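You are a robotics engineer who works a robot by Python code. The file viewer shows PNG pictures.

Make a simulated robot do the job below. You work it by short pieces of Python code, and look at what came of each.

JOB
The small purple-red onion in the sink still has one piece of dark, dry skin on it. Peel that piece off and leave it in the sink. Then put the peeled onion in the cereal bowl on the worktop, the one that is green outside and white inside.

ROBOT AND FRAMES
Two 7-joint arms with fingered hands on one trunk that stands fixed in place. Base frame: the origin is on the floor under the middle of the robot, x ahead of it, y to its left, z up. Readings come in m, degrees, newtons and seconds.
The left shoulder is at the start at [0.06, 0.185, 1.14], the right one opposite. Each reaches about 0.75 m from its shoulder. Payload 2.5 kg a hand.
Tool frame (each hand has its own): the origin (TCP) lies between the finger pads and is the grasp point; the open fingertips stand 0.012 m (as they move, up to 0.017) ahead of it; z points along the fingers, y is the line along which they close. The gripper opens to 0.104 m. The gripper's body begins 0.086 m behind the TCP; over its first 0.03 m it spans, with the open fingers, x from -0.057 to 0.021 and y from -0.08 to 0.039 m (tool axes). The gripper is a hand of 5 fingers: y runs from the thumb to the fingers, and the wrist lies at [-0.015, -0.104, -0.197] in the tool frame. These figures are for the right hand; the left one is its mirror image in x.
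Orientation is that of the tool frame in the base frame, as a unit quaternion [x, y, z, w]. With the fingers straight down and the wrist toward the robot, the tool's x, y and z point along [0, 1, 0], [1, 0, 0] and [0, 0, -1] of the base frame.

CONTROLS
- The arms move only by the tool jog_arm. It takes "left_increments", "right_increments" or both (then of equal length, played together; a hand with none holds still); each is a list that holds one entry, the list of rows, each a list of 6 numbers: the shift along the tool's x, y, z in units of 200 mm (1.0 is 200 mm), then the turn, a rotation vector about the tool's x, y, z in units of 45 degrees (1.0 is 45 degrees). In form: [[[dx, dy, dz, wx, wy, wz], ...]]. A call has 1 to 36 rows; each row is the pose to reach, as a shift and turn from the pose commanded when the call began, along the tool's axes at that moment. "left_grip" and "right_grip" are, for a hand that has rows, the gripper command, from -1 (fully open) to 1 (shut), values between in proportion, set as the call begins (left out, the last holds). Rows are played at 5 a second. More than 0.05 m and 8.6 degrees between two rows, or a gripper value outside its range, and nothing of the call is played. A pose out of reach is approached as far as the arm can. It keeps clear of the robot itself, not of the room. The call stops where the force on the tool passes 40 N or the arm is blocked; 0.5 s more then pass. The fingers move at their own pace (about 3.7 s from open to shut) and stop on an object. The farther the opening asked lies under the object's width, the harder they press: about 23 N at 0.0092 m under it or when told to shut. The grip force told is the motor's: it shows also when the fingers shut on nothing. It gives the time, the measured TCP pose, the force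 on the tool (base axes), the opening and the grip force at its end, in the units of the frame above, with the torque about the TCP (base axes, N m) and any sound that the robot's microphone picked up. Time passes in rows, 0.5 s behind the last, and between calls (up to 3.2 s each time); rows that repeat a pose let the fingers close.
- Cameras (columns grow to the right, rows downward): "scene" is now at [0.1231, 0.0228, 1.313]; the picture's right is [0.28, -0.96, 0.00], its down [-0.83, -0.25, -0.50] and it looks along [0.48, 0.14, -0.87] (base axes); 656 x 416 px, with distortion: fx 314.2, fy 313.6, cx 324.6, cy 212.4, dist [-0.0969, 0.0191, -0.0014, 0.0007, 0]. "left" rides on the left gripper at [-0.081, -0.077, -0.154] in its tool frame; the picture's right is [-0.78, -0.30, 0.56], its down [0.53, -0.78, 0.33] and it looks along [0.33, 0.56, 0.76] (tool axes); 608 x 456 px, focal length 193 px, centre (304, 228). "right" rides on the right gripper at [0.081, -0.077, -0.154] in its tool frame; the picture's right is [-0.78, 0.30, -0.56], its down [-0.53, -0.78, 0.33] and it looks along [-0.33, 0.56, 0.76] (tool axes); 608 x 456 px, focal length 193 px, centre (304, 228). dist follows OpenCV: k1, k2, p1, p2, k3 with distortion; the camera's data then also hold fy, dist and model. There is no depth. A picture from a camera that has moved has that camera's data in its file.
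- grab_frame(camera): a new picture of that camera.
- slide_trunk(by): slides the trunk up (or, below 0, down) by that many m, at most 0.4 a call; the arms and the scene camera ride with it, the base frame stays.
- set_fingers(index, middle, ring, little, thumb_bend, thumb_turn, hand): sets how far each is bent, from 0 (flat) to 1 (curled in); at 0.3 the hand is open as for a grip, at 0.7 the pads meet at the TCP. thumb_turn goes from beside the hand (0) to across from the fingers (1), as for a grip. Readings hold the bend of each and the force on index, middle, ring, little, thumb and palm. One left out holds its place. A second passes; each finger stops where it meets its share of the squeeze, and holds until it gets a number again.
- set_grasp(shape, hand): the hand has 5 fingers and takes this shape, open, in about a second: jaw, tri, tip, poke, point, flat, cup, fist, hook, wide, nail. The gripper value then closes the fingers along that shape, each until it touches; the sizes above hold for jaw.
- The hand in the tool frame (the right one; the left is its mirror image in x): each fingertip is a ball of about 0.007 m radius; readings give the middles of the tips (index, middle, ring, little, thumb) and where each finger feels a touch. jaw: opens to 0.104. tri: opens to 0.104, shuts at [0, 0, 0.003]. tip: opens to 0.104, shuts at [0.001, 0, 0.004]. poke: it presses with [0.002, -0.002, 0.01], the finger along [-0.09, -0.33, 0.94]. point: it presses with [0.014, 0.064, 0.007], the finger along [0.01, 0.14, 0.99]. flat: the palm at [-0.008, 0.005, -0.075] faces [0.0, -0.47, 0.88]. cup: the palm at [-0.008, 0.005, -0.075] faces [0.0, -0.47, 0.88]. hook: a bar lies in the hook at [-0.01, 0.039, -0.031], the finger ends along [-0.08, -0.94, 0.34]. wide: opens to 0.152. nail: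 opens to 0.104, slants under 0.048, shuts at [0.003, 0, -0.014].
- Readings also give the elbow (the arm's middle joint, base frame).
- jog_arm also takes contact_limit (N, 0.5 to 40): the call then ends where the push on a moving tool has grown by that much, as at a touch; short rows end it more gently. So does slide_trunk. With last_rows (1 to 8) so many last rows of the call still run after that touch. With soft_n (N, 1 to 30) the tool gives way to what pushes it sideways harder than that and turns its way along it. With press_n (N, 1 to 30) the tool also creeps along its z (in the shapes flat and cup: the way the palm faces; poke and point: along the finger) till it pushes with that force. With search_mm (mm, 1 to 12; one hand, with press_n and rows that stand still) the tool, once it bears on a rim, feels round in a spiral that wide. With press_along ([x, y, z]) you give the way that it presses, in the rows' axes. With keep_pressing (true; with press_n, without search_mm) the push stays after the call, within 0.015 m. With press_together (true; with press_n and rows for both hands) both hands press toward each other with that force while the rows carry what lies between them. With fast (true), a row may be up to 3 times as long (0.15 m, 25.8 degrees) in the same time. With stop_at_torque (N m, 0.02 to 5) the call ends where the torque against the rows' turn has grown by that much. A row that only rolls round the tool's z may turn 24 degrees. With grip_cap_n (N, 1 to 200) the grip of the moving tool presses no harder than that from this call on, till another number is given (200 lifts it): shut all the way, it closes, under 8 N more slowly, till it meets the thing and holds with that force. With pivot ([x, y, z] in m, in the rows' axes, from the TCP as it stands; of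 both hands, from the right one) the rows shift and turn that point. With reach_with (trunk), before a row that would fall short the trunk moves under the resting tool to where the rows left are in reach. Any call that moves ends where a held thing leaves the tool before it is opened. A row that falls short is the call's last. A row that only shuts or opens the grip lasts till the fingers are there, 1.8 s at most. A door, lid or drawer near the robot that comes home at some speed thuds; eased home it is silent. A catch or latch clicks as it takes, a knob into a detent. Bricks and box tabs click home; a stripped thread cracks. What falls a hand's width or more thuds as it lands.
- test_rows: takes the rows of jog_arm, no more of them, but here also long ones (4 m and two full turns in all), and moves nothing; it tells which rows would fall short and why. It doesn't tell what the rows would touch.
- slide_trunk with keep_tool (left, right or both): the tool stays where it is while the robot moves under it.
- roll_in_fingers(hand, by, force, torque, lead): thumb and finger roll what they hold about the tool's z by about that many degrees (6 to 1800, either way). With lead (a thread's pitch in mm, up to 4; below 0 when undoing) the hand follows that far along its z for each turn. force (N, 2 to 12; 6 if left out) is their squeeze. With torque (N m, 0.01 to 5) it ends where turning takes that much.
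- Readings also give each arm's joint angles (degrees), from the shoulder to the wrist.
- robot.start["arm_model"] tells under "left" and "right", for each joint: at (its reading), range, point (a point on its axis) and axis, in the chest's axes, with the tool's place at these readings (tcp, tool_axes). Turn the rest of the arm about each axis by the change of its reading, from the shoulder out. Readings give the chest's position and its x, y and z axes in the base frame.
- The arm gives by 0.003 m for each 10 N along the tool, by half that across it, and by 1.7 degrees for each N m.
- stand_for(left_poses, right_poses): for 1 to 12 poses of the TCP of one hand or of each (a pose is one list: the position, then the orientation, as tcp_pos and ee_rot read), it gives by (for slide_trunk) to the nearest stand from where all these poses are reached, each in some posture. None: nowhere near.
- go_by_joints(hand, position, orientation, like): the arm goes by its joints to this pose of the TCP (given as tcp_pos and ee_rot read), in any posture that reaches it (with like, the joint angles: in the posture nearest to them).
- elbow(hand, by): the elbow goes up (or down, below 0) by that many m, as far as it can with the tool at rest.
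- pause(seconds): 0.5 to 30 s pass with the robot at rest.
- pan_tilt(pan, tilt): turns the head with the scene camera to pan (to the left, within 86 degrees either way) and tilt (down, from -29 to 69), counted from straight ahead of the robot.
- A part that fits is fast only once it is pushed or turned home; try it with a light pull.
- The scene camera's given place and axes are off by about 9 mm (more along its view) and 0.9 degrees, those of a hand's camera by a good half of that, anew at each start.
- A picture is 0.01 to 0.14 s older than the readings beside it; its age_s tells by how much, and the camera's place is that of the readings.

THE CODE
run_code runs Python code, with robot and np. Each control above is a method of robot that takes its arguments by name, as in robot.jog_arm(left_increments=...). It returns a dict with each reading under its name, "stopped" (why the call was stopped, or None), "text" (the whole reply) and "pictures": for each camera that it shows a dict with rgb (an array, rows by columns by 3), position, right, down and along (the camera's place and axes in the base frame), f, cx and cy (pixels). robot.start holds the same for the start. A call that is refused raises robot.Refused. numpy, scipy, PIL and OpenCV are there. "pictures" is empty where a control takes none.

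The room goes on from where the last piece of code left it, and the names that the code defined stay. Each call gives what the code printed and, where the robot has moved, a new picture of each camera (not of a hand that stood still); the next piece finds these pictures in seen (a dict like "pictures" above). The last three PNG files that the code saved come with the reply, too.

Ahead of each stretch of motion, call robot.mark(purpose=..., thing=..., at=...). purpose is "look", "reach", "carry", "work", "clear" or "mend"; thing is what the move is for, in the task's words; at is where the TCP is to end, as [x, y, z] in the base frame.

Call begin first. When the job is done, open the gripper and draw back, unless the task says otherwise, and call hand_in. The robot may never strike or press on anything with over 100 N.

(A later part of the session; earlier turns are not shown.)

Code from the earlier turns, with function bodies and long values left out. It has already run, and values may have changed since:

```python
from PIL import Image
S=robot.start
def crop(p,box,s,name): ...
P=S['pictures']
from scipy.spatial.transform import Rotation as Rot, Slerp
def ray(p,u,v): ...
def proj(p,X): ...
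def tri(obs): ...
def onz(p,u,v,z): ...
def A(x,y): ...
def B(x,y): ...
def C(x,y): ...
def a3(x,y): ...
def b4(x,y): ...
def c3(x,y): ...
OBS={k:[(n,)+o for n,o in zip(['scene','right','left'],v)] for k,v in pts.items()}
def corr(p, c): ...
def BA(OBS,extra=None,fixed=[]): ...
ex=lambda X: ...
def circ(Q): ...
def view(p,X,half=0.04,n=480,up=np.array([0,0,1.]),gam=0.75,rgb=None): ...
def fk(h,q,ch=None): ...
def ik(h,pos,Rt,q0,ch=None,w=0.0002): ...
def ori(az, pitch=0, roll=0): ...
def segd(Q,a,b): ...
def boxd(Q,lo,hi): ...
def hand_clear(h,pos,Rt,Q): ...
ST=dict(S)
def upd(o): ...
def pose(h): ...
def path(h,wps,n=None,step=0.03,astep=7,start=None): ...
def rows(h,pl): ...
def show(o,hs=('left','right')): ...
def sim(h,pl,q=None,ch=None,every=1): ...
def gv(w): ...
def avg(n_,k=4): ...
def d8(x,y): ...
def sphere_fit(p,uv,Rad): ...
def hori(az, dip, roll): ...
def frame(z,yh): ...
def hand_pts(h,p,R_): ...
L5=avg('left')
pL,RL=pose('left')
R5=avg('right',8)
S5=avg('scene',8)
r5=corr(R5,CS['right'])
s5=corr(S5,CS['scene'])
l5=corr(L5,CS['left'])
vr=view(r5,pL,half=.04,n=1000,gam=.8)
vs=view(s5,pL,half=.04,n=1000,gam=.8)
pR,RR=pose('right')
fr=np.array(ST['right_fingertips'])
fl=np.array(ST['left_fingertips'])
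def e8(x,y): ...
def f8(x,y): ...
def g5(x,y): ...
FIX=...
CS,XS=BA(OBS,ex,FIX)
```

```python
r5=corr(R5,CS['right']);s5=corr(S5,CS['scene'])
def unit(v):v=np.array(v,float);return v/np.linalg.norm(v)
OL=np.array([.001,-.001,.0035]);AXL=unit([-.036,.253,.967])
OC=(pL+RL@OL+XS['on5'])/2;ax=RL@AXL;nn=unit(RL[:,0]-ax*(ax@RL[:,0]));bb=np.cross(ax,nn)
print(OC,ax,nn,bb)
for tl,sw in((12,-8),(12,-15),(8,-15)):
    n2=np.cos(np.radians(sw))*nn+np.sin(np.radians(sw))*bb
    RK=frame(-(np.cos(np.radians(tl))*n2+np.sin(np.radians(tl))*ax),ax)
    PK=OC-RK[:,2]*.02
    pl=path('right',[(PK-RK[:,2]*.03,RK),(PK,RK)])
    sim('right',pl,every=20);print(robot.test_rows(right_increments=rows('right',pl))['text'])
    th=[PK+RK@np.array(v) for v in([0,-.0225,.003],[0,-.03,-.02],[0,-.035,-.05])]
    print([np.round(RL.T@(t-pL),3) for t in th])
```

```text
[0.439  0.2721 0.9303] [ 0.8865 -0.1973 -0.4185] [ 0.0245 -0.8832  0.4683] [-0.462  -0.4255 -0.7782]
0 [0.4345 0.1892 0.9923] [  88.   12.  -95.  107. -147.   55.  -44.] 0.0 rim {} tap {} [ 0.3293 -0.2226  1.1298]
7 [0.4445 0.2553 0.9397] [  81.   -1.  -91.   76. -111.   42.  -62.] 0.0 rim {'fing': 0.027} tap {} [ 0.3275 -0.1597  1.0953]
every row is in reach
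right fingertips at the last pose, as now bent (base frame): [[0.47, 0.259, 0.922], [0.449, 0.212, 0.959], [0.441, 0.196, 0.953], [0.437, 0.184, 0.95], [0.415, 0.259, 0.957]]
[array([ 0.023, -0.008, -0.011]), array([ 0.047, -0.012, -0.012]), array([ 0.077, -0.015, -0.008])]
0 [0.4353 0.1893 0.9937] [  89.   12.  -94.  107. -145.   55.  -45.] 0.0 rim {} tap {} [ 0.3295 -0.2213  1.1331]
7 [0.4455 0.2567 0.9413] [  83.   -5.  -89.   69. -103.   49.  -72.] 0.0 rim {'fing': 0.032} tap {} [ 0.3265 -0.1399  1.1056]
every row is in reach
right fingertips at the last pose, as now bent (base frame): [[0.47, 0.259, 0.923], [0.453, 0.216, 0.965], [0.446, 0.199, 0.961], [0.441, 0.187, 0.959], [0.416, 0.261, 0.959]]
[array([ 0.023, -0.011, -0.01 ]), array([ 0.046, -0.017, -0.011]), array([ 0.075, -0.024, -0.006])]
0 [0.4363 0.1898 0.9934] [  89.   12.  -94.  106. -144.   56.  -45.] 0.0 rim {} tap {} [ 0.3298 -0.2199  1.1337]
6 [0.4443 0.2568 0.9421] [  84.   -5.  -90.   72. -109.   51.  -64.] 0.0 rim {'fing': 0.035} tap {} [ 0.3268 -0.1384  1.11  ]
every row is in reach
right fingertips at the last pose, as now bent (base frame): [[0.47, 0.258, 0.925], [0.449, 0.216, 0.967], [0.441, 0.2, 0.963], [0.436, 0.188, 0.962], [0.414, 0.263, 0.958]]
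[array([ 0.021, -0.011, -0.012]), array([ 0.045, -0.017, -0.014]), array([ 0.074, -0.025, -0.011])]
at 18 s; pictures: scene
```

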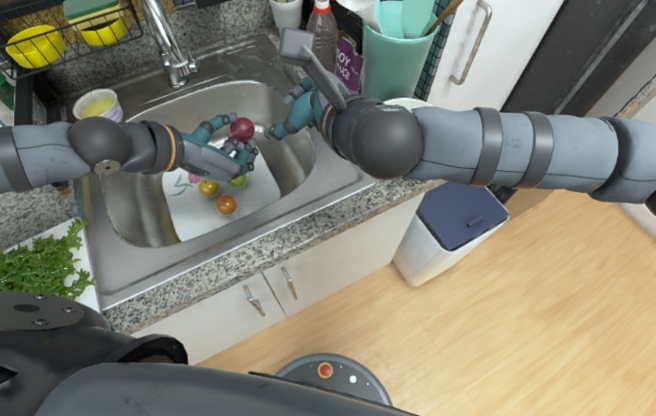

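```python
tl,sw=12,-8
n2=np.cos(np.radians(sw))*nn+np.sin(np.radians(sw))*bb
RK=frame(-(np.cos(np.radians(tl))*n2+np.sin(np.radians(tl))*ax),ax);PK=OC-RK[:,2]*.02
robot.mark(purpose='reach',thing='the dry skin on the onion',at=PK.tolist())
pl=path('right',[(PK-RK[:,2]*.035,RK),(PK-RK[:,2]*.015,RK)],n=9)
o=upd(robot.jog_arm(right_increments=rows('right',pl),left_increments=[[[0]*6]*9],right_grip=gv(.036),left_grip=1,grip_cap_n=18));show(o)
def look(tag='a.png',k=4,half=.045):
    global Rn,Sn,Ln,vr,vs,vl
    Rn=avg('right',k);Sn=avg('scene',k);Ln=avg('left',k)
    pL,RL=pose('left');c=pL+RL@OL
    vs,vr,vl=[view(corr(p,CS[n_]),c,half=half,n=640,gam=.8) for n_,p in(('scene',Sn),('right',Rn),('left',Ln))]
    Image.fromarray(np.hstack([vs['rgb'],vr['rgb'],vl['rgb']])).save(tag)
    pR,RR=pose('right');fr=np.array(ST['right_fingertips'])
    for i in(0,4):print('Rtip',i,proj(vs,pR+RR@fr[i]).round(),(proj(vr,pR+RR@fr[i])+[640,0]).round(),(proj(vl,pR+RR@fr[i])+[1280,0]).round())
    print('onion in R',RR.T@(c-pR))
look()
```

```text
stopped None t 19.9
  left tcp_pos [0.4332, 0.2735, 0.93]
  left ee_rot [0.643, -0.427, 0.567, -0.288]
  left contact_force [-0.2, -0.3, -0.1]
  left torque [-0.03, 0.01, -0.02]
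  left grip_width 0.0301
  left grasp_force 16.3
  left bend [0.6, 0.59, 1.0, 1.0, 0.57, 1.0]
  left finger forces [7.2, 7.7, 0.1, 0.2, 14.6, 0.1]
  left fingertips [[-0.0086, 0.0199, 0.004], [0.008, 0.0228, 0.0038], [0.0242, -0.0039, -0.0662], [0.0376, -0.0069, -0.0707], [0.0003, -0.0249, 0.0026]]
  left joint angles [24.4, 98.3, -48.2, 130.3, 63.6, -20.0, -119.3]
  left elbow [0.0627, 0.4547, 1.169]
  right tcp_pos [0.4488, 0.2442, 0.9469]
  right ee_rot [0.698, 0.5, 0.156, -0.489]
  right contact_force [-0.5, -0.4, -0.1]
  right torque [0.0, 0.02, 0.03]
  right grip_width 0.0382
  right grasp_force 0.1
  right bend [0.56, 0.93, 0.95, 0.96, 0.55, 1.0]
  right finger forces [0.0, 0.1, 0.0, 0.0, 0.0, 0.1]
  right fingertips [[0.0001, 0.0253, 0.0036], [-0.0086, -0.0042, -0.0472], [-0.0257, -0.0067, -0.0561], [-0.0356, -0.0088, -0.062], [0.0007, -0.0255, 0.0031]]
  right joint angles [83.1, 2.0, -93.0, 79.2, -109.3, 40.8, -60.9]
  right elbow [0.325, -0.1755, 1.1059]
left_touch [[-0.0072, 0.0169, 0.0034], [0.0072, 0.0179, 0.0032], None, None, [0.0001, -0.0202, 0.0026]]
left joints allow a turn about the tool's z of [150.0, 0.0]
right joints allow a turn about the tool's z of [50.0, -110.0]
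Rtip 0 [604. 266.] [1152.  537.] [1584.  241.]
Rtip 4 [421. 284.] [820. 348.] [1779.  106.]
onion in R [-0.0013 -0.0023  0.0348]
at 20 s; pictures: scene, right, a.png
```

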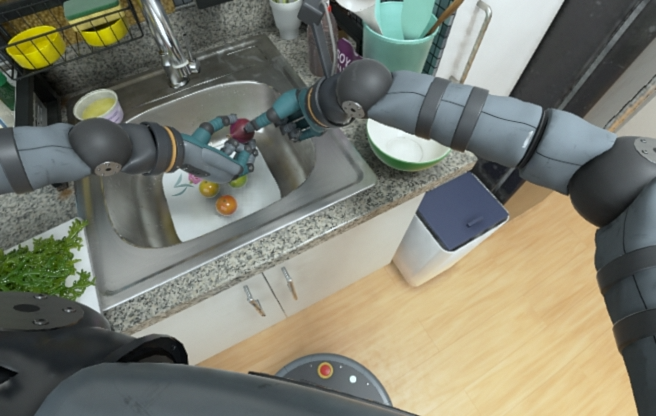

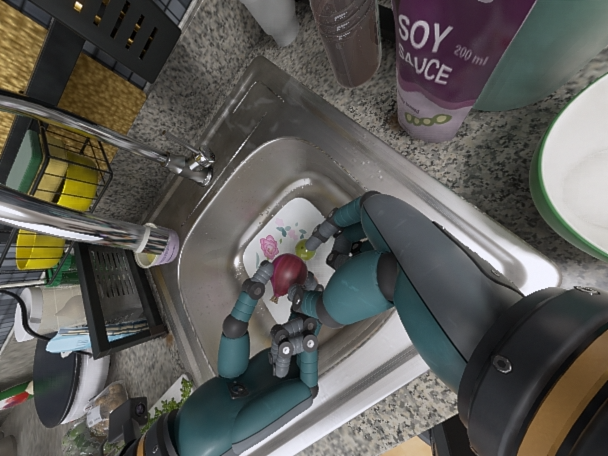

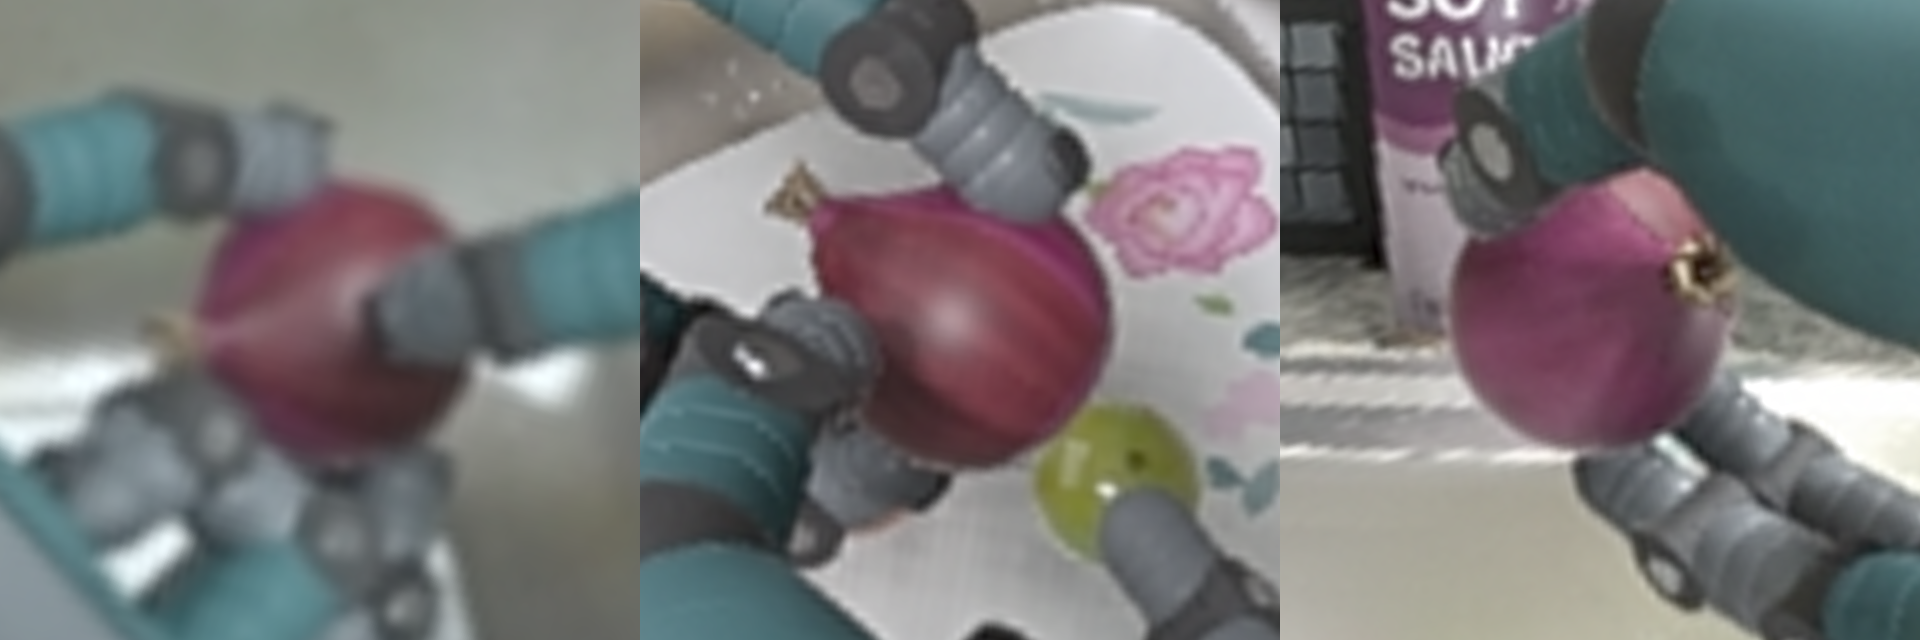

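```python
pR,RR=pose('right');pL,RL=pose('left')
X,e=tri([(vs,342,315),(vr,968-640,325)]);print(RR.T@(X-pR),e)
X2,e=tri([(vs,425,305),(vr,820-640,350)]);print('thumb',RR.T@(X2-pR),e)
X3,e=tri([(vs,168,335),(vr,795-640,195)]);print('tuft',RR.T@(X3-pR),e)
print('cam',corr(Rn,CS['right'])['position'],RR.T@(vs['position']-pR))
print(tri([(corr(Rn,CS['right']),158,240),(corr(P['scene'],CS['scene']),545/3,222/3)]))
```

```text
[-0.0007 -0.0016  0.0319] [0.0006, 0.0006]
thumb [-0.0013 -0.0245  0.0044] [0.001, 0.001]
tuft [-0.0006 -0.0303  0.0412] [0.0, 0.0]
cam [0.4654 0.1665 1.1111] [-0.0101 -0.4625 -0.264 ]
(array([0.4634, 0.3705, 1.0056]), [0.0024, 0.0024])
at 20 s; pictures: none, as the robot has not moved
```

```python
def lin(d,n,w=(0,0,0)): return [[list(map(float,np.r_[np.array(d)/.2,np.array(w)/45]*(i+1)/n)) for i in range(n)]]
o=upd(robot.jog_arm(right_increments=lin([-.0005,-.002,.013],3),contact_limit=3));print(o['stopped'],o['right_finger forces'])
robot.mark(purpose='work',thing='the dry skin: pinch it and peel it off the onion',at=(PK-RK[:,2]*.04).tolist())
o=upd(robot.jog_arm(right_increments=[[[0]*6]*6],right_grip=1,grip_cap_n=8));show(o)
look()
```

```text
None [0.1, 0.1, 0.0, 0.0, 0.0, 0.1]
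stopped None t 23.2
  left tcp_pos [0.4333, 0.274, 0.9297]
  left ee_rot [0.643, -0.427, 0.567, -0.288]
  left contact_force [0.3, 3.2, -1.7]
  left torque [0.0, 0.03, 0.01]
  left grip_width 0.0301
  left grasp_force 18.0
  left bend [0.6, 0.59, 1.0, 1.0, 0.56, 1.0]
  left finger forces [9.0, 7.9, 0.0, 0.0, 17.2, 0.1]
  left fingertips [[-0.0086, 0.0199, 0.004], [0.0095, 0.022, 0.0037], [0.0242, -0.0039, -0.0662], [0.0376, -0.0069, -0.0707], [-0.0005, -0.0243, 0.0024]]
  left joint angles [24.4, 98.3, -48.3, 130.2, 63.7, -20.0, -119.4]
  left elbow [0.0627, 0.4547, 1.169]
  right tcp_pos [0.4424, 0.254, 0.9425]
  right ee_rot [0.698, 0.5, 0.156, -0.489]
  right contact_force [0.4, -2.7, 1.2]
  right torque [-0.02, 0.0, -0.01]
  right grip_width 0.023
  right grasp_force 4.7
  right bend [0.6, 0.97, 0.99, 1.0, 0.63, 1.0]
  right finger forces [3.3, 0.1, 0.0, 0.1, 4.0, 0.1]
  right fingertips [[0.001, 0.0203, 0.0045], [-0.0087, -0.0043, -0.0536], [-0.0246, -0.0057, -0.0614], [-0.036, -0.0067, -0.0665], [0.0008, -0.0179, 0.0028]]
  right joint angles [82.7, -0.1, -93.4, 78.2, -110.9, 40.8, -59.2]
  right elbow [0.3275, -0.1675, 1.1036]
left_mean force [-0.2, 1.23, -0.73]
left_touch [[-0.007, 0.0171, 0.0029], [0.0063, 0.0182, 0.0033], None, None, [0.0, -0.0199, 0.0035]]
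right_mean force [0.49, -1.06, 0.58]
right_touch [[0.0009, 0.0163, 0.0081], None, None, None, [-0.0001, -0.013, 0.0069]]
right joints allow a turn about the tool's z of [50.0, -110.0]
Rtip 0 [499. 281.] [1094.  448.] [1578.  271.]
Rtip 4 [367. 298.] [851. 331.] [1734.  169.]
onion in R [-0.0006  0.0013  0.0233]
at 23 s; pictures: scene, right, a.png
```

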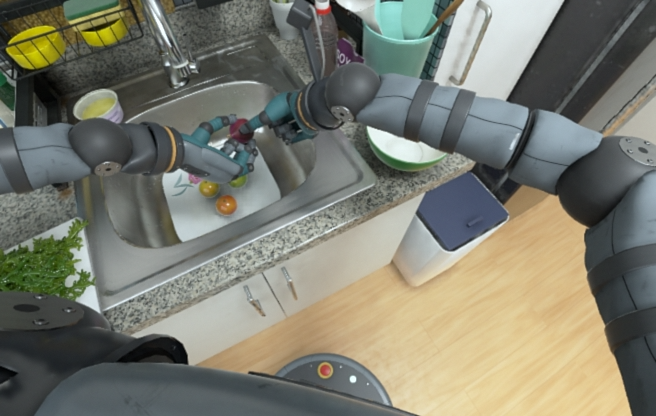

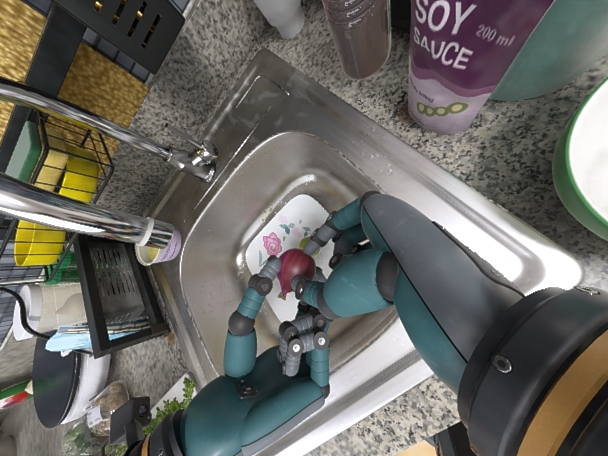

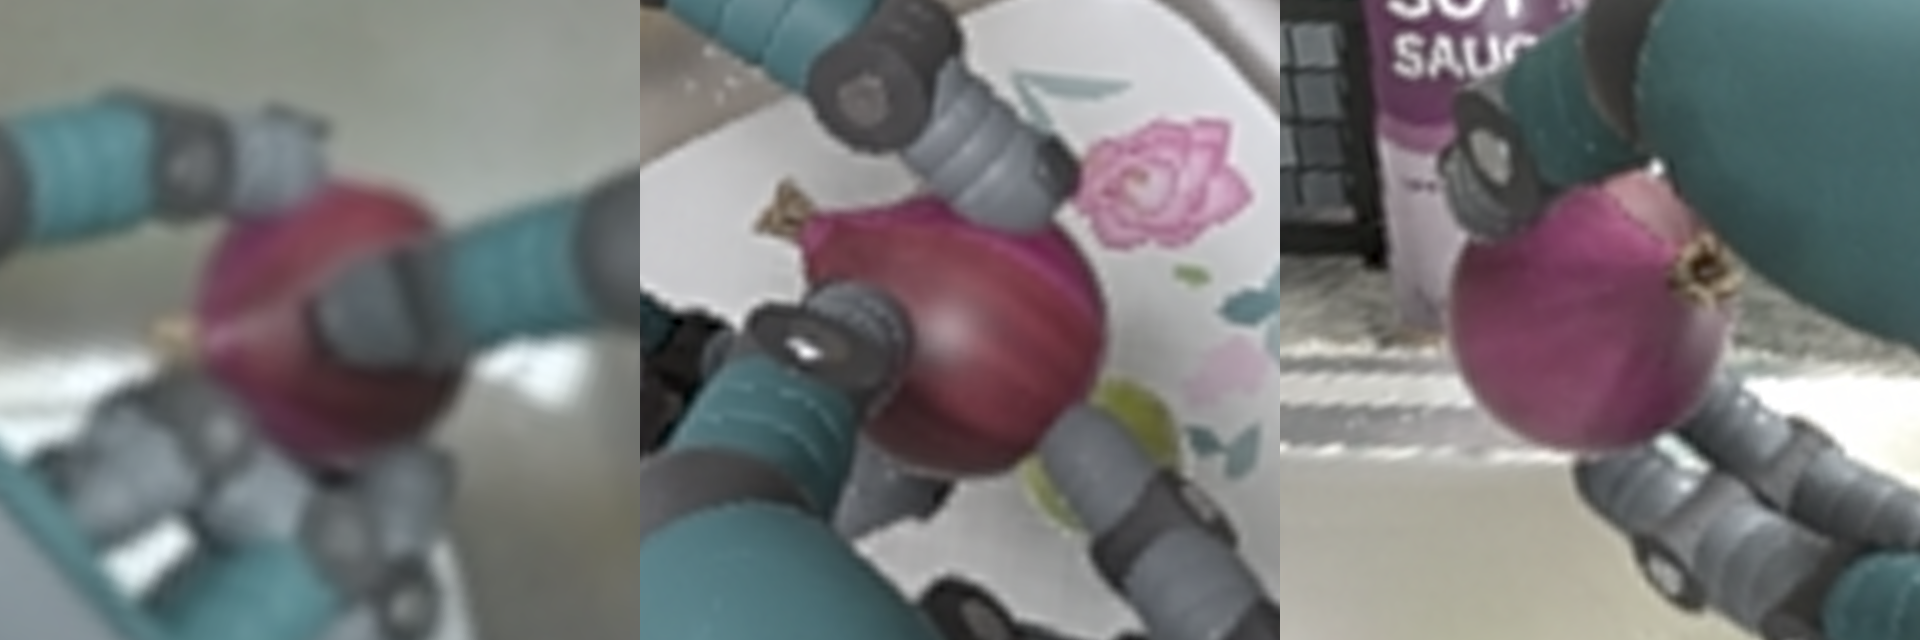

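```python
def brief(o):
    print('stopped',o['stopped'],'t',o['time'])
    pR,RR=pose('right')
    for h in('left','right'):
        print(h,o[h+'_tcp_pos'],'F(R axes)',RR.T@np.array(o.get(h+'_mean force',o[h+'_contact_force'])),'T',RR.T@np.array(o[h+'_torque']),'w',o[h+'_grip_width'],o[h+'_grasp_force'],o[h+'_finger forces'],o.get(h+'_touch'))
    print('Rtips',o['right_fingertips'][0],o['right_fingertips'][4])
    for k in o:
        if k not in S and 'touch' not in k and 'mean' not in k and 'allow' not in k: print(k,o[k])
rw=lin([0,0,0],5,(10,0,0));rw[0]+= [rw[0][-1]]*2
o=upd(robot.jog_arm(right_increments=rw,pivot=[0,.001,.022]));brief(o)
look()
```

```text
stopped stopped in row 7 (right hand): the held thing left the tool; the commanded pose is now the measured one t 25.3
left [0.4329, 0.274, 0.9307] F(R axes) [0.0413 1.0431 3.3513] T [0.0084 0.0164 0.0161] w 0.03 17.8 [9.1, 7.9, 0.0, 0.1, 17.2, 0.0] [[-0.0073, 0.0171, 0.0026], [0.0065, 0.0179, 0.0032], None, None, [0.0001, -0.0197, 0.003]]
right [0.4463, 0.2517, 0.9416] F(R axes) [-0.2837 -0.7942 -3.1931] T [0.0209 0.0116 0.0207] w 0.0192 5.3 [2.1, 0.0, 0.1, 0.0, 2.3, 0.1] [[-0.0006, 0.0125, 0.0078], None, None, None, [-0.0006, -0.0099, 0.0077]]
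Rtips [0.0011, 0.0153, 0.0036] [0.0007, -0.0135, 0.0024]
stopped in row 7 (right hand) the held thing left the tool; the commanded pose is now the measured one
Rtip 0 [499. 286.] [1049.  463.] [1586.  269.]
Rtip 4 [434. 294.] [875. 353.] [1712.  176.]
onion in R [0.0001 0.0012 0.0257]
at 25 s; pictures: scene, right, a.png
```

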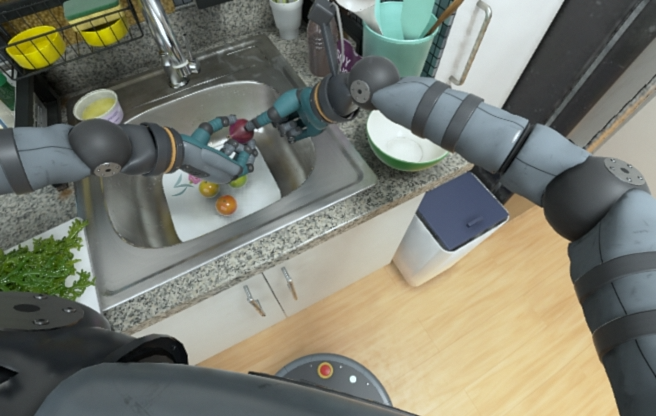

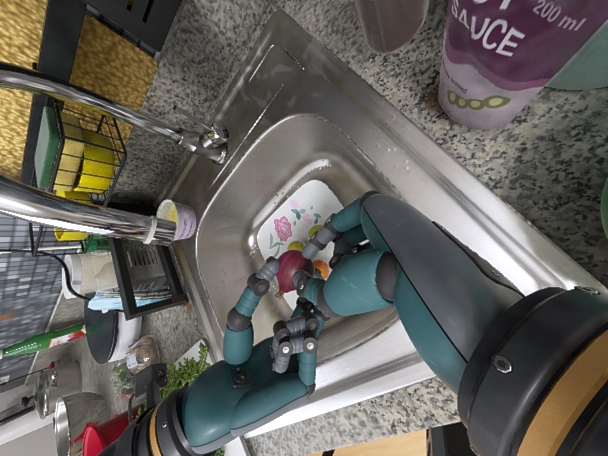

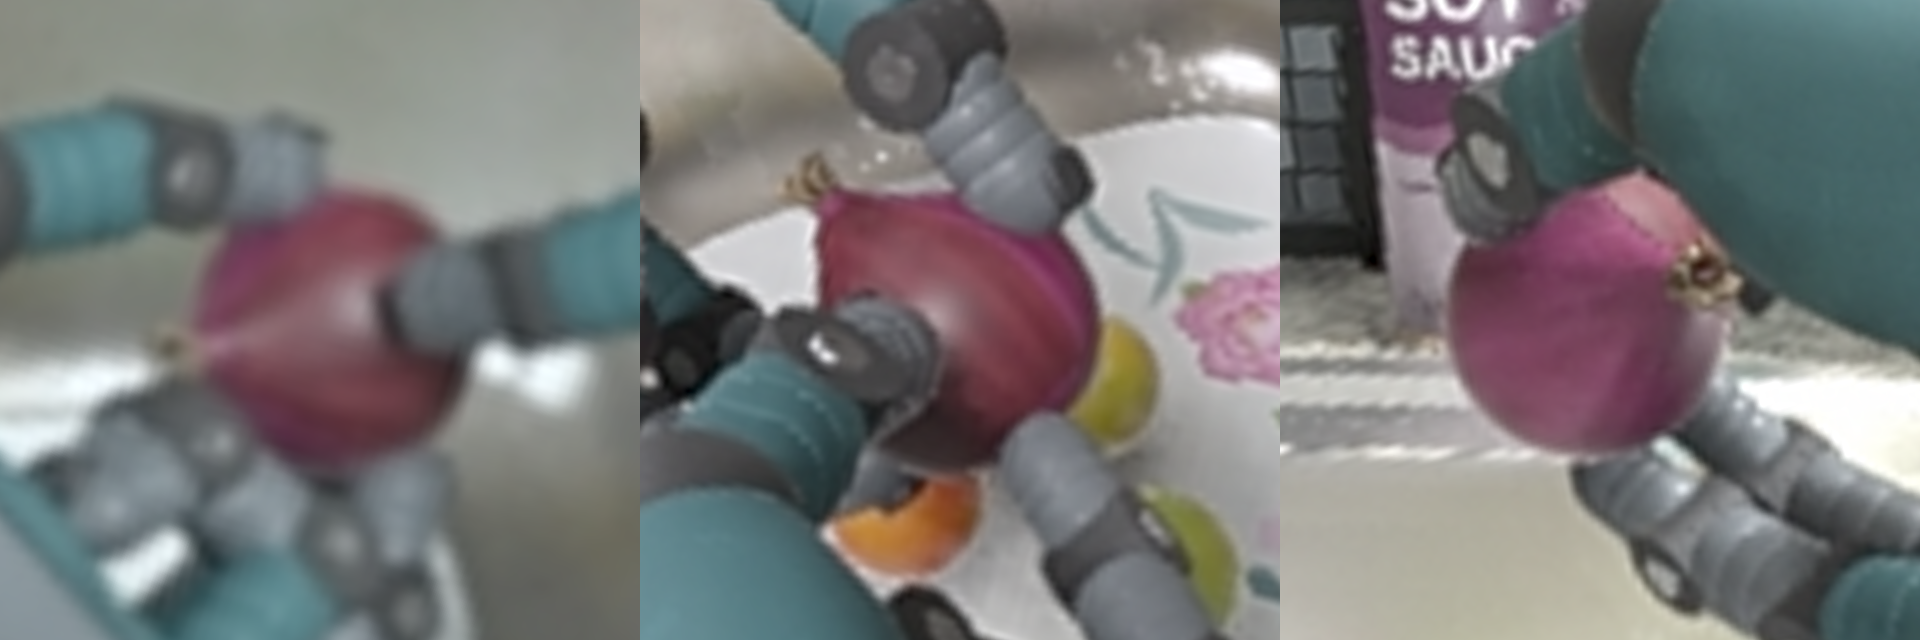

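```python
prev=(vs,vr,vl)
rw=[[[0]*6]*4+lin([0,0,0],7,(0,-16,0))[0]];rw[0]+=[rw[0][-1]]*2
print(robot.test_rows(right_increments=rw)['text'])
o=upd(robot.jog_arm(right_increments=rw,pivot=[0,.001,.025],press_n=6));brief(o)
look()
```

```text
every row is in reach
right fingertips at the last pose, as now bent (base frame): [[0.457, 0.258, 0.93], [0.468, 0.211, 0.968], [0.466, 0.193, 0.965], [0.464, 0.182, 0.962], [0.435, 0.253, 0.949]]
stopped None t 28.2
left [0.4316, 0.2762, 0.9289] F(R axes) [2.8959 0.7964 5.691 ] T [ 0.0481 -0.0924  0.0234] w 0.0303 18.1 [10.3, 7.9, 0.0, 0.0, 16.9, 0.0] [[-0.0062, 0.0175, 0.0032], [0.0064, 0.018, 0.0028], None, None, [-0.0009, -0.0197, 0.0033]]
right [0.4504, 0.2583, 0.9445] F(R axes) [-2.8871 -0.7895 -5.9044] T [ 0.0148 -0.047  -0.0239] w 0.0179 5.2 [3.2, 0.0, 0.1, 0.1, 4.9, 0.0] [[0.0002, 0.013, 0.0089], None, None, None, [-0.0021, -0.01, 0.0076]]
Rtips [0.001, 0.0141, 0.0037] [-0.0018, -0.0115, 0.0015]
Rtip 0 [495. 237.] [1019.  489.] [1552.  240.]
Rtip 4 [450. 254.] [873. 373.] [1673.  158.]
onion in R [-0.0005 -0.0009  0.0273]
at 28 s; pictures: scene, right, a.png
```

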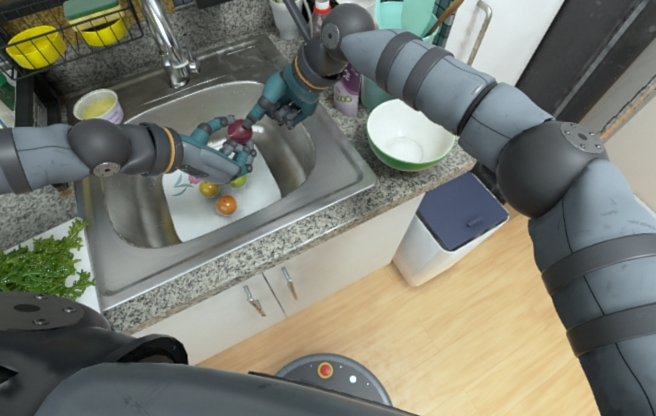

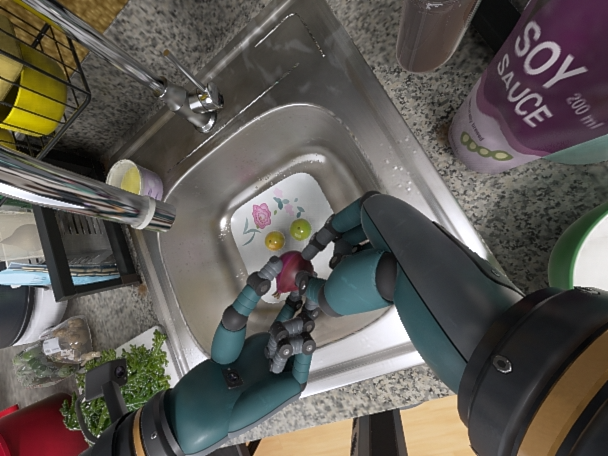

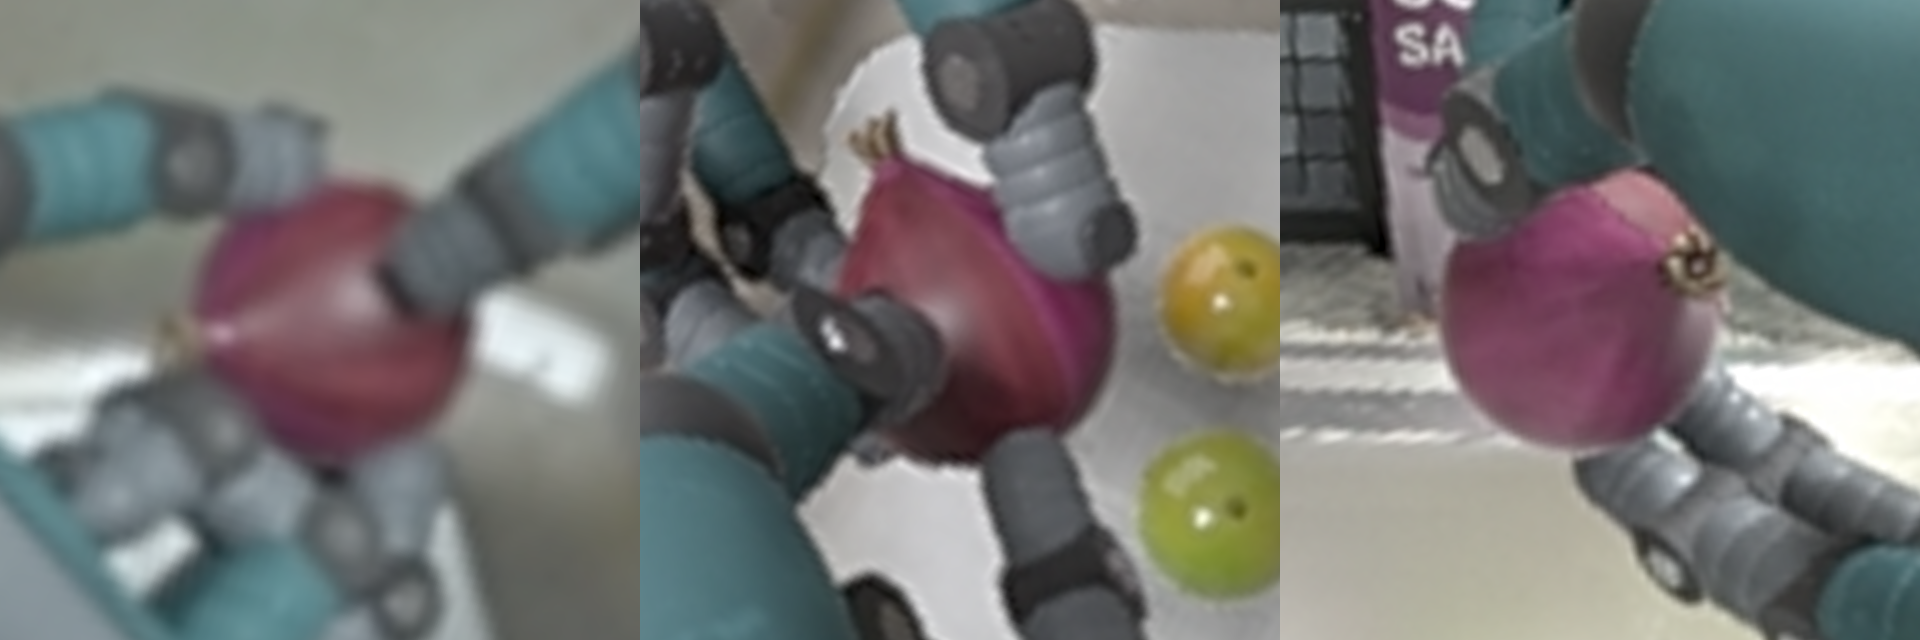

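```python
rw=[[[0]*6]*2+lin([.0035,0,0],6,(0,-4,0))[0]];rw[0]+=[rw[0][-1]]*2
o=upd(robot.jog_arm(right_increments=rw,pivot=[0,0,.026],press_n=8));brief(o)
print(o['left_fingertips'],o['right_joint angles'])
look()
```

```text
stopped None t 30.4
left [0.4321, 0.2779, 0.9288] F(R axes) [4.4964 0.8187 7.3644] T [-0.023  -0.1259 -0.0108] w 0.0307 17.9 [10.2, 7.9, 0.0, 0.1, 17.6, 0.0] [[-0.0058, 0.0167, 0.003], [0.0065, 0.0166, 0.0021], None, None, [-0.0017, -0.0202, 0.0026]]
right [0.4503, 0.2639, 0.9459] F(R axes) [-4.4918 -0.5305 -7.5495] T [ 0.071  -0.075   0.0379] w 0.018 4.9 [3.6, 0.0, 0.0, 0.0, 6.2, 0.1] [[-0.0011, 0.0125, 0.0097], None, None, None, [-0.0037, -0.0118, 0.0083]]
Rtips [0.001, 0.0141, 0.0037] [-0.0038, -0.013, 0.0017]
[[-0.0078, 0.0197, 0.004], [0.0077, 0.0215, 0.0043], [0.0242, -0.0039, -0.0662], [0.0376, -0.0069, -0.0707], [-0.0011, -0.0251, 0.0028]] [85.0, -18.8, -84.3, 37.2, -80.8, 62.4, -111.6]
Rtip 0 [471. 222.] [1008.  478.] [1538.  237.]
Rtip 4 [427. 250.] [858. 343.] [1675.  154.]
onion in R [-0.0022 -0.      0.0256]
at 30 s; pictures: scene, right, a.png
```

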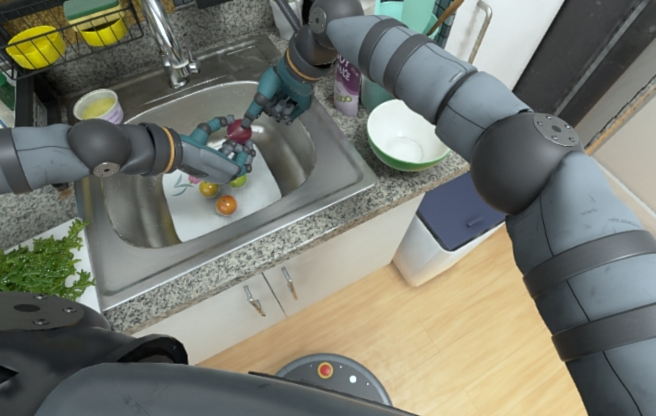

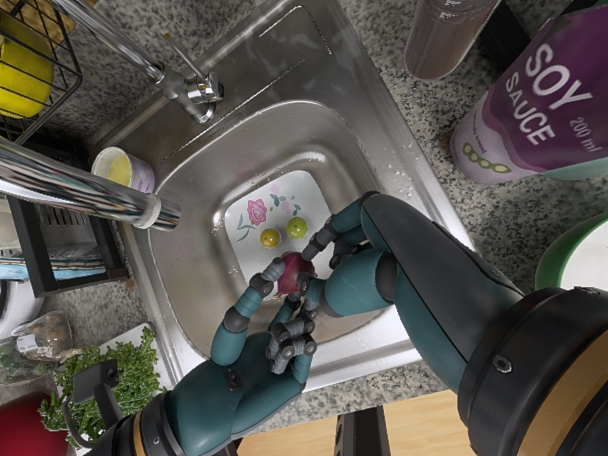

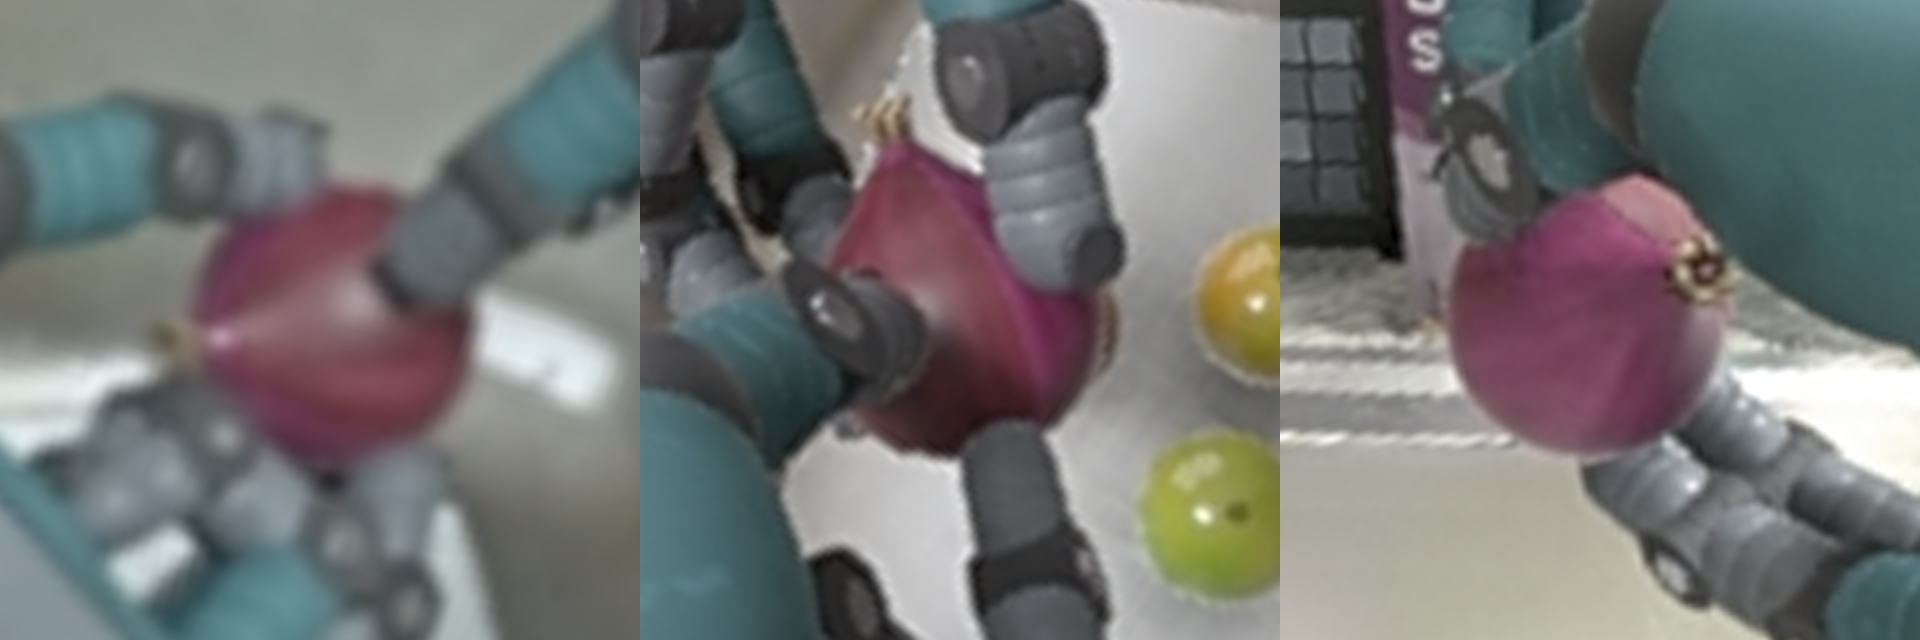

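```python
pR,RR=pose('right');pL,RL=pose('left')
print('touch in L',[RL.T@(pR+RR@np.array(t)-pL) for t in ST['right_touch'] if t is not None])
print('R axes in L',RL.T@RR)
BOWL=np.array([[.53+.075*np.cos(a),.003+.075*np.sin(a),.926] for a in np.linspace(0,6.28,60)])
SOY=np.array([[.595+.04*t,.106+.07*t,z] for t in np.linspace(0,1,6) for z in np.linspace(.86,.995,10)])
def after(d,w,piv):
    Q=Rot.from_rotvec(np.radians(w)).as_matrix();piv=np.array(piv)
    return pR+RR@(piv+np.array(d)-Q@piv),RR@Q
for d,w in(([-.004,0,0],[0,25,0]),([-.004,0,0],[0,35,0]),([-.004,0,0],[-8,35,0])):
    p,R_=after(d,w,[-.002,0,.026]);sim('right',[(p,R_)])
    print('  bowl',min(hand_clear('right',p,R_,BOWL).values()),'soy',min(hand_clear('right',p,R_,SOY).values()))
print('now soy',hand_clear('right',pR,RR,SOY))
```

```text
touch in L [array([ 0.0084, -0.0041,  0.0221]), array([ 0.0202, -0.0092,  0.0012])]
R axes in L [[-0.4478 -0.3903 -0.8045]
 [-0.8898  0.2836  0.3576]
 [ 0.0886  0.8759 -0.4743]]
0 [0.4452 0.2527 0.9369] [ 72.   1. -84.  70. -97.  38. -83.] 0.0 rim {'body': 0.038, 'fing': 0.013} tap {} [ 0.3188 -0.169   1.0613]
  bowl 0.046204699892016934 soy 0.07591759196443125
0 [0.443  0.2506 0.9336] [  60.    4.  -75.   77. -114.   36.  -74.] 0.0 rim {'body': 0.021, 'fing': 0.0} tap {} [ 0.2978 -0.1824  1.0105]
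  bowl 0.04797652334806818 soy 0.07912907026869026
0 [0.4401 0.2503 0.9355] [  53.    2.  -67.   85. -137.   46.  -64.] 0.0 rim {'body': 0.03, 'fing': 0.009} tap {} [ 0.28   -0.1731  0.9829]
  bowl 0.050644957897079915 soy 0.0894580771114848
now soy {'body': np.float64(0.07170587295009666), 'fing': np.float64(0.0800475829540726), 'thumb': np.float64(0.16148739047237415), 'wrist': np.float64(0.10407640272917155), 'cam': np.float64(0.1677749267637285)}
at 30 s; pictures: none, as the robot has not moved
```

```python
rw=lin([-.009,0,0],12,(-5,22,0));rw[0]+=[rw[0][-1]]*2
o=upd(robot.jog_arm(right_increments=rw,pivot=[-.001,0,.026],press_n=8));brief(o)
print(o['left_fingertips'],o['right_joint angles'])
def tl_():
    pR,RR=pose('right');pL,RL=pose('left')
    print('touch in L',[RL.T@(pR+RR@np.array(t)-pL) for t in (o.get('right_touch') or []) if t is not None])
tl_();look()
```

```text
stopped None t 33.4
left [0.4307, 0.2742, 0.9266] F(R axes) [-3.0173 -0.1099  7.5172] T [-0.0198  0.0969  0.005 ] w 0.0307 17.9 [10.9, 9.3, 0.1, 0.1, 15.6, 0.0] [[-0.0051, 0.0173, 0.0025], [0.0065, 0.0193, 0.0034], None, None, [0.0014, -0.0185, 0.0034]]
right [0.4426, 0.252, 0.9383] F(R axes) [ 2.9028  0.7623 -7.7281] T [-0.0094  0.0081 -0.0534] w 0.0182 5.1 [5.0, 0.0, 0.0, 0.1, 5.2, 0.0] [[0.0002, 0.0121, 0.0093], None, None, None, [0.0001, -0.0109, 0.0094]]
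Rtips [0.001, 0.0141, 0.0037] [0.0008, -0.0113, 0.0019]
[[-0.009, 0.021, 0.0042], [0.008, 0.0231, 0.004], [0.0242, -0.0039, -0.0662], [0.0376, -0.0069, -0.0707], [0.0011, -0.024, 0.0027]] [79.7, 2.0, -92.4, 76.6, -104.3, 35.6, -68.5]
touch in L [array([0.0124, 0.0007, 0.0197]), array([ 0.0197, -0.0051, -0.0014])]
Rtip 0 [498. 284.] [1061.  447.] [1596.  256.]
Rtip 4 [430. 297.] [900. 368.] [1707.  182.]
onion in R [-0.0008  0.0005  0.0255]
at 33 s; pictures: scene, right, a.png
```

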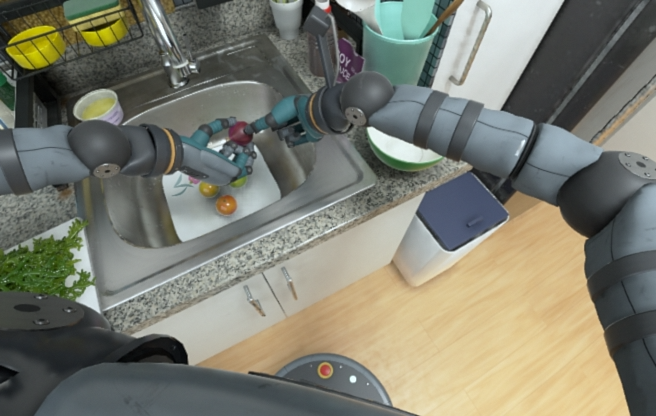

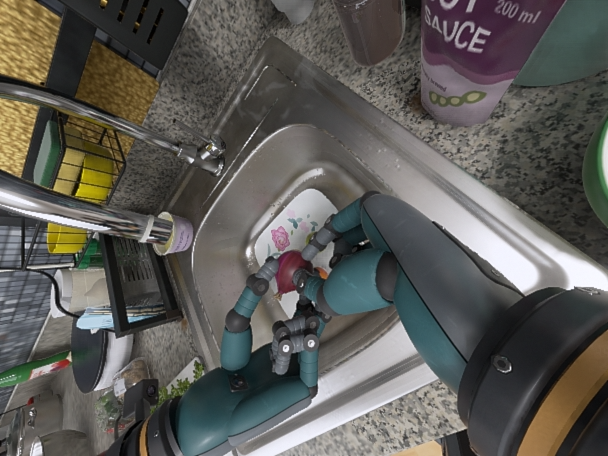

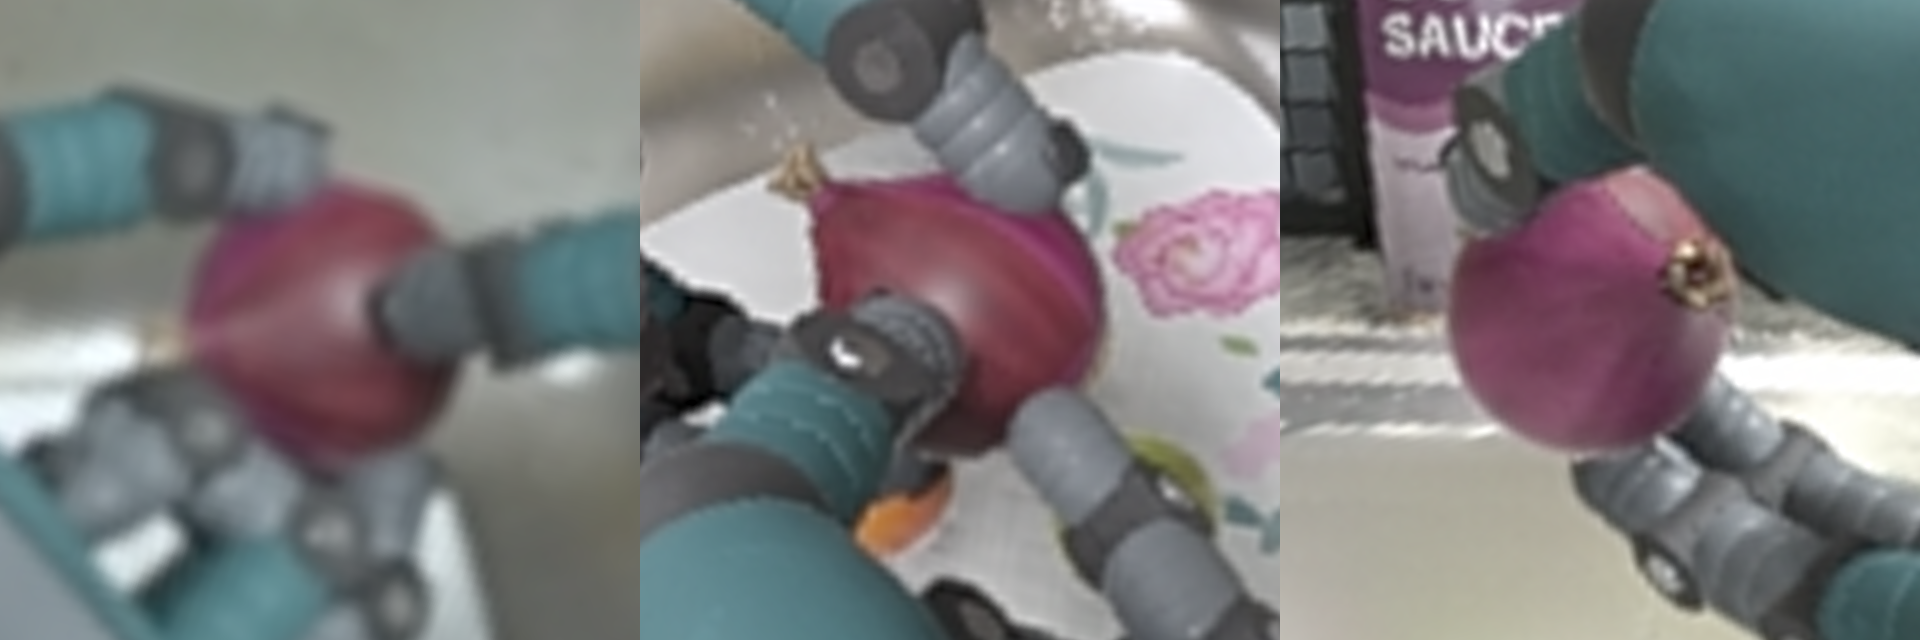

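```python
rw=lin([-.007,0,0],6,(0,3,0));rw[0]+=[rw[0][-1]]*2
o=upd(robot.jog_arm(right_increments=rw,pivot=[0,0,.026],press_n=8));brief(o)
print(o['left_fingertips'],o['right_joint angles'])
tl_();look()
```

```text
stopped None t 35.2
left [0.43, 0.2748, 0.9275] F(R axes) [-2.0217 -0.0745  7.582 ] T [ 0.0065  0.0535 -0.0411] w 0.0309 18.1 [10.4, 8.5, 0.0, 0.1, 16.7, 0.0] [[-0.0072, 0.018, 0.0031], [0.0064, 0.0175, 0.0026], None, None, [0.0, -0.0192, 0.0031]]
right [0.4382, 0.2475, 0.9316] F(R axes) [ 1.3887  0.3007 -7.2493] T [ 0.0187  0.0332 -0.0122] w 0.0181 4.8 [4.0, 0.1, 0.0, 0.0, 4.2, 0.0] [[0.0034, 0.0124, 0.0097], None, None, None, [0.0042, -0.0114, 0.009]]
Rtips [0.001, 0.0141, 0.0037] [0.0019, -0.0106, 0.0016]
[[-0.009, 0.021, 0.0042], [0.0086, 0.0218, 0.0039], [0.0242, -0.0039, -0.0662], [0.0376, -0.0069, -0.0707], [-0.0009, -0.0236, 0.0034]] [77.5, 3.9, -93.0, 79.7, -110.2, 32.8, -62.5]
touch in L [array([0.0126, 0.007 , 0.0192]), array([ 0.0208,  0.    , -0.0021])]
Rtip 0 [510. 352.] [1034.  491.] [1634.  299.]
Rtip 4 [446. 359.] [882. 414.] [1740.  225.]
onion in R [ 0.0077 -0.0003  0.026 ]
at 35 s; pictures: scene, right, a.png
```

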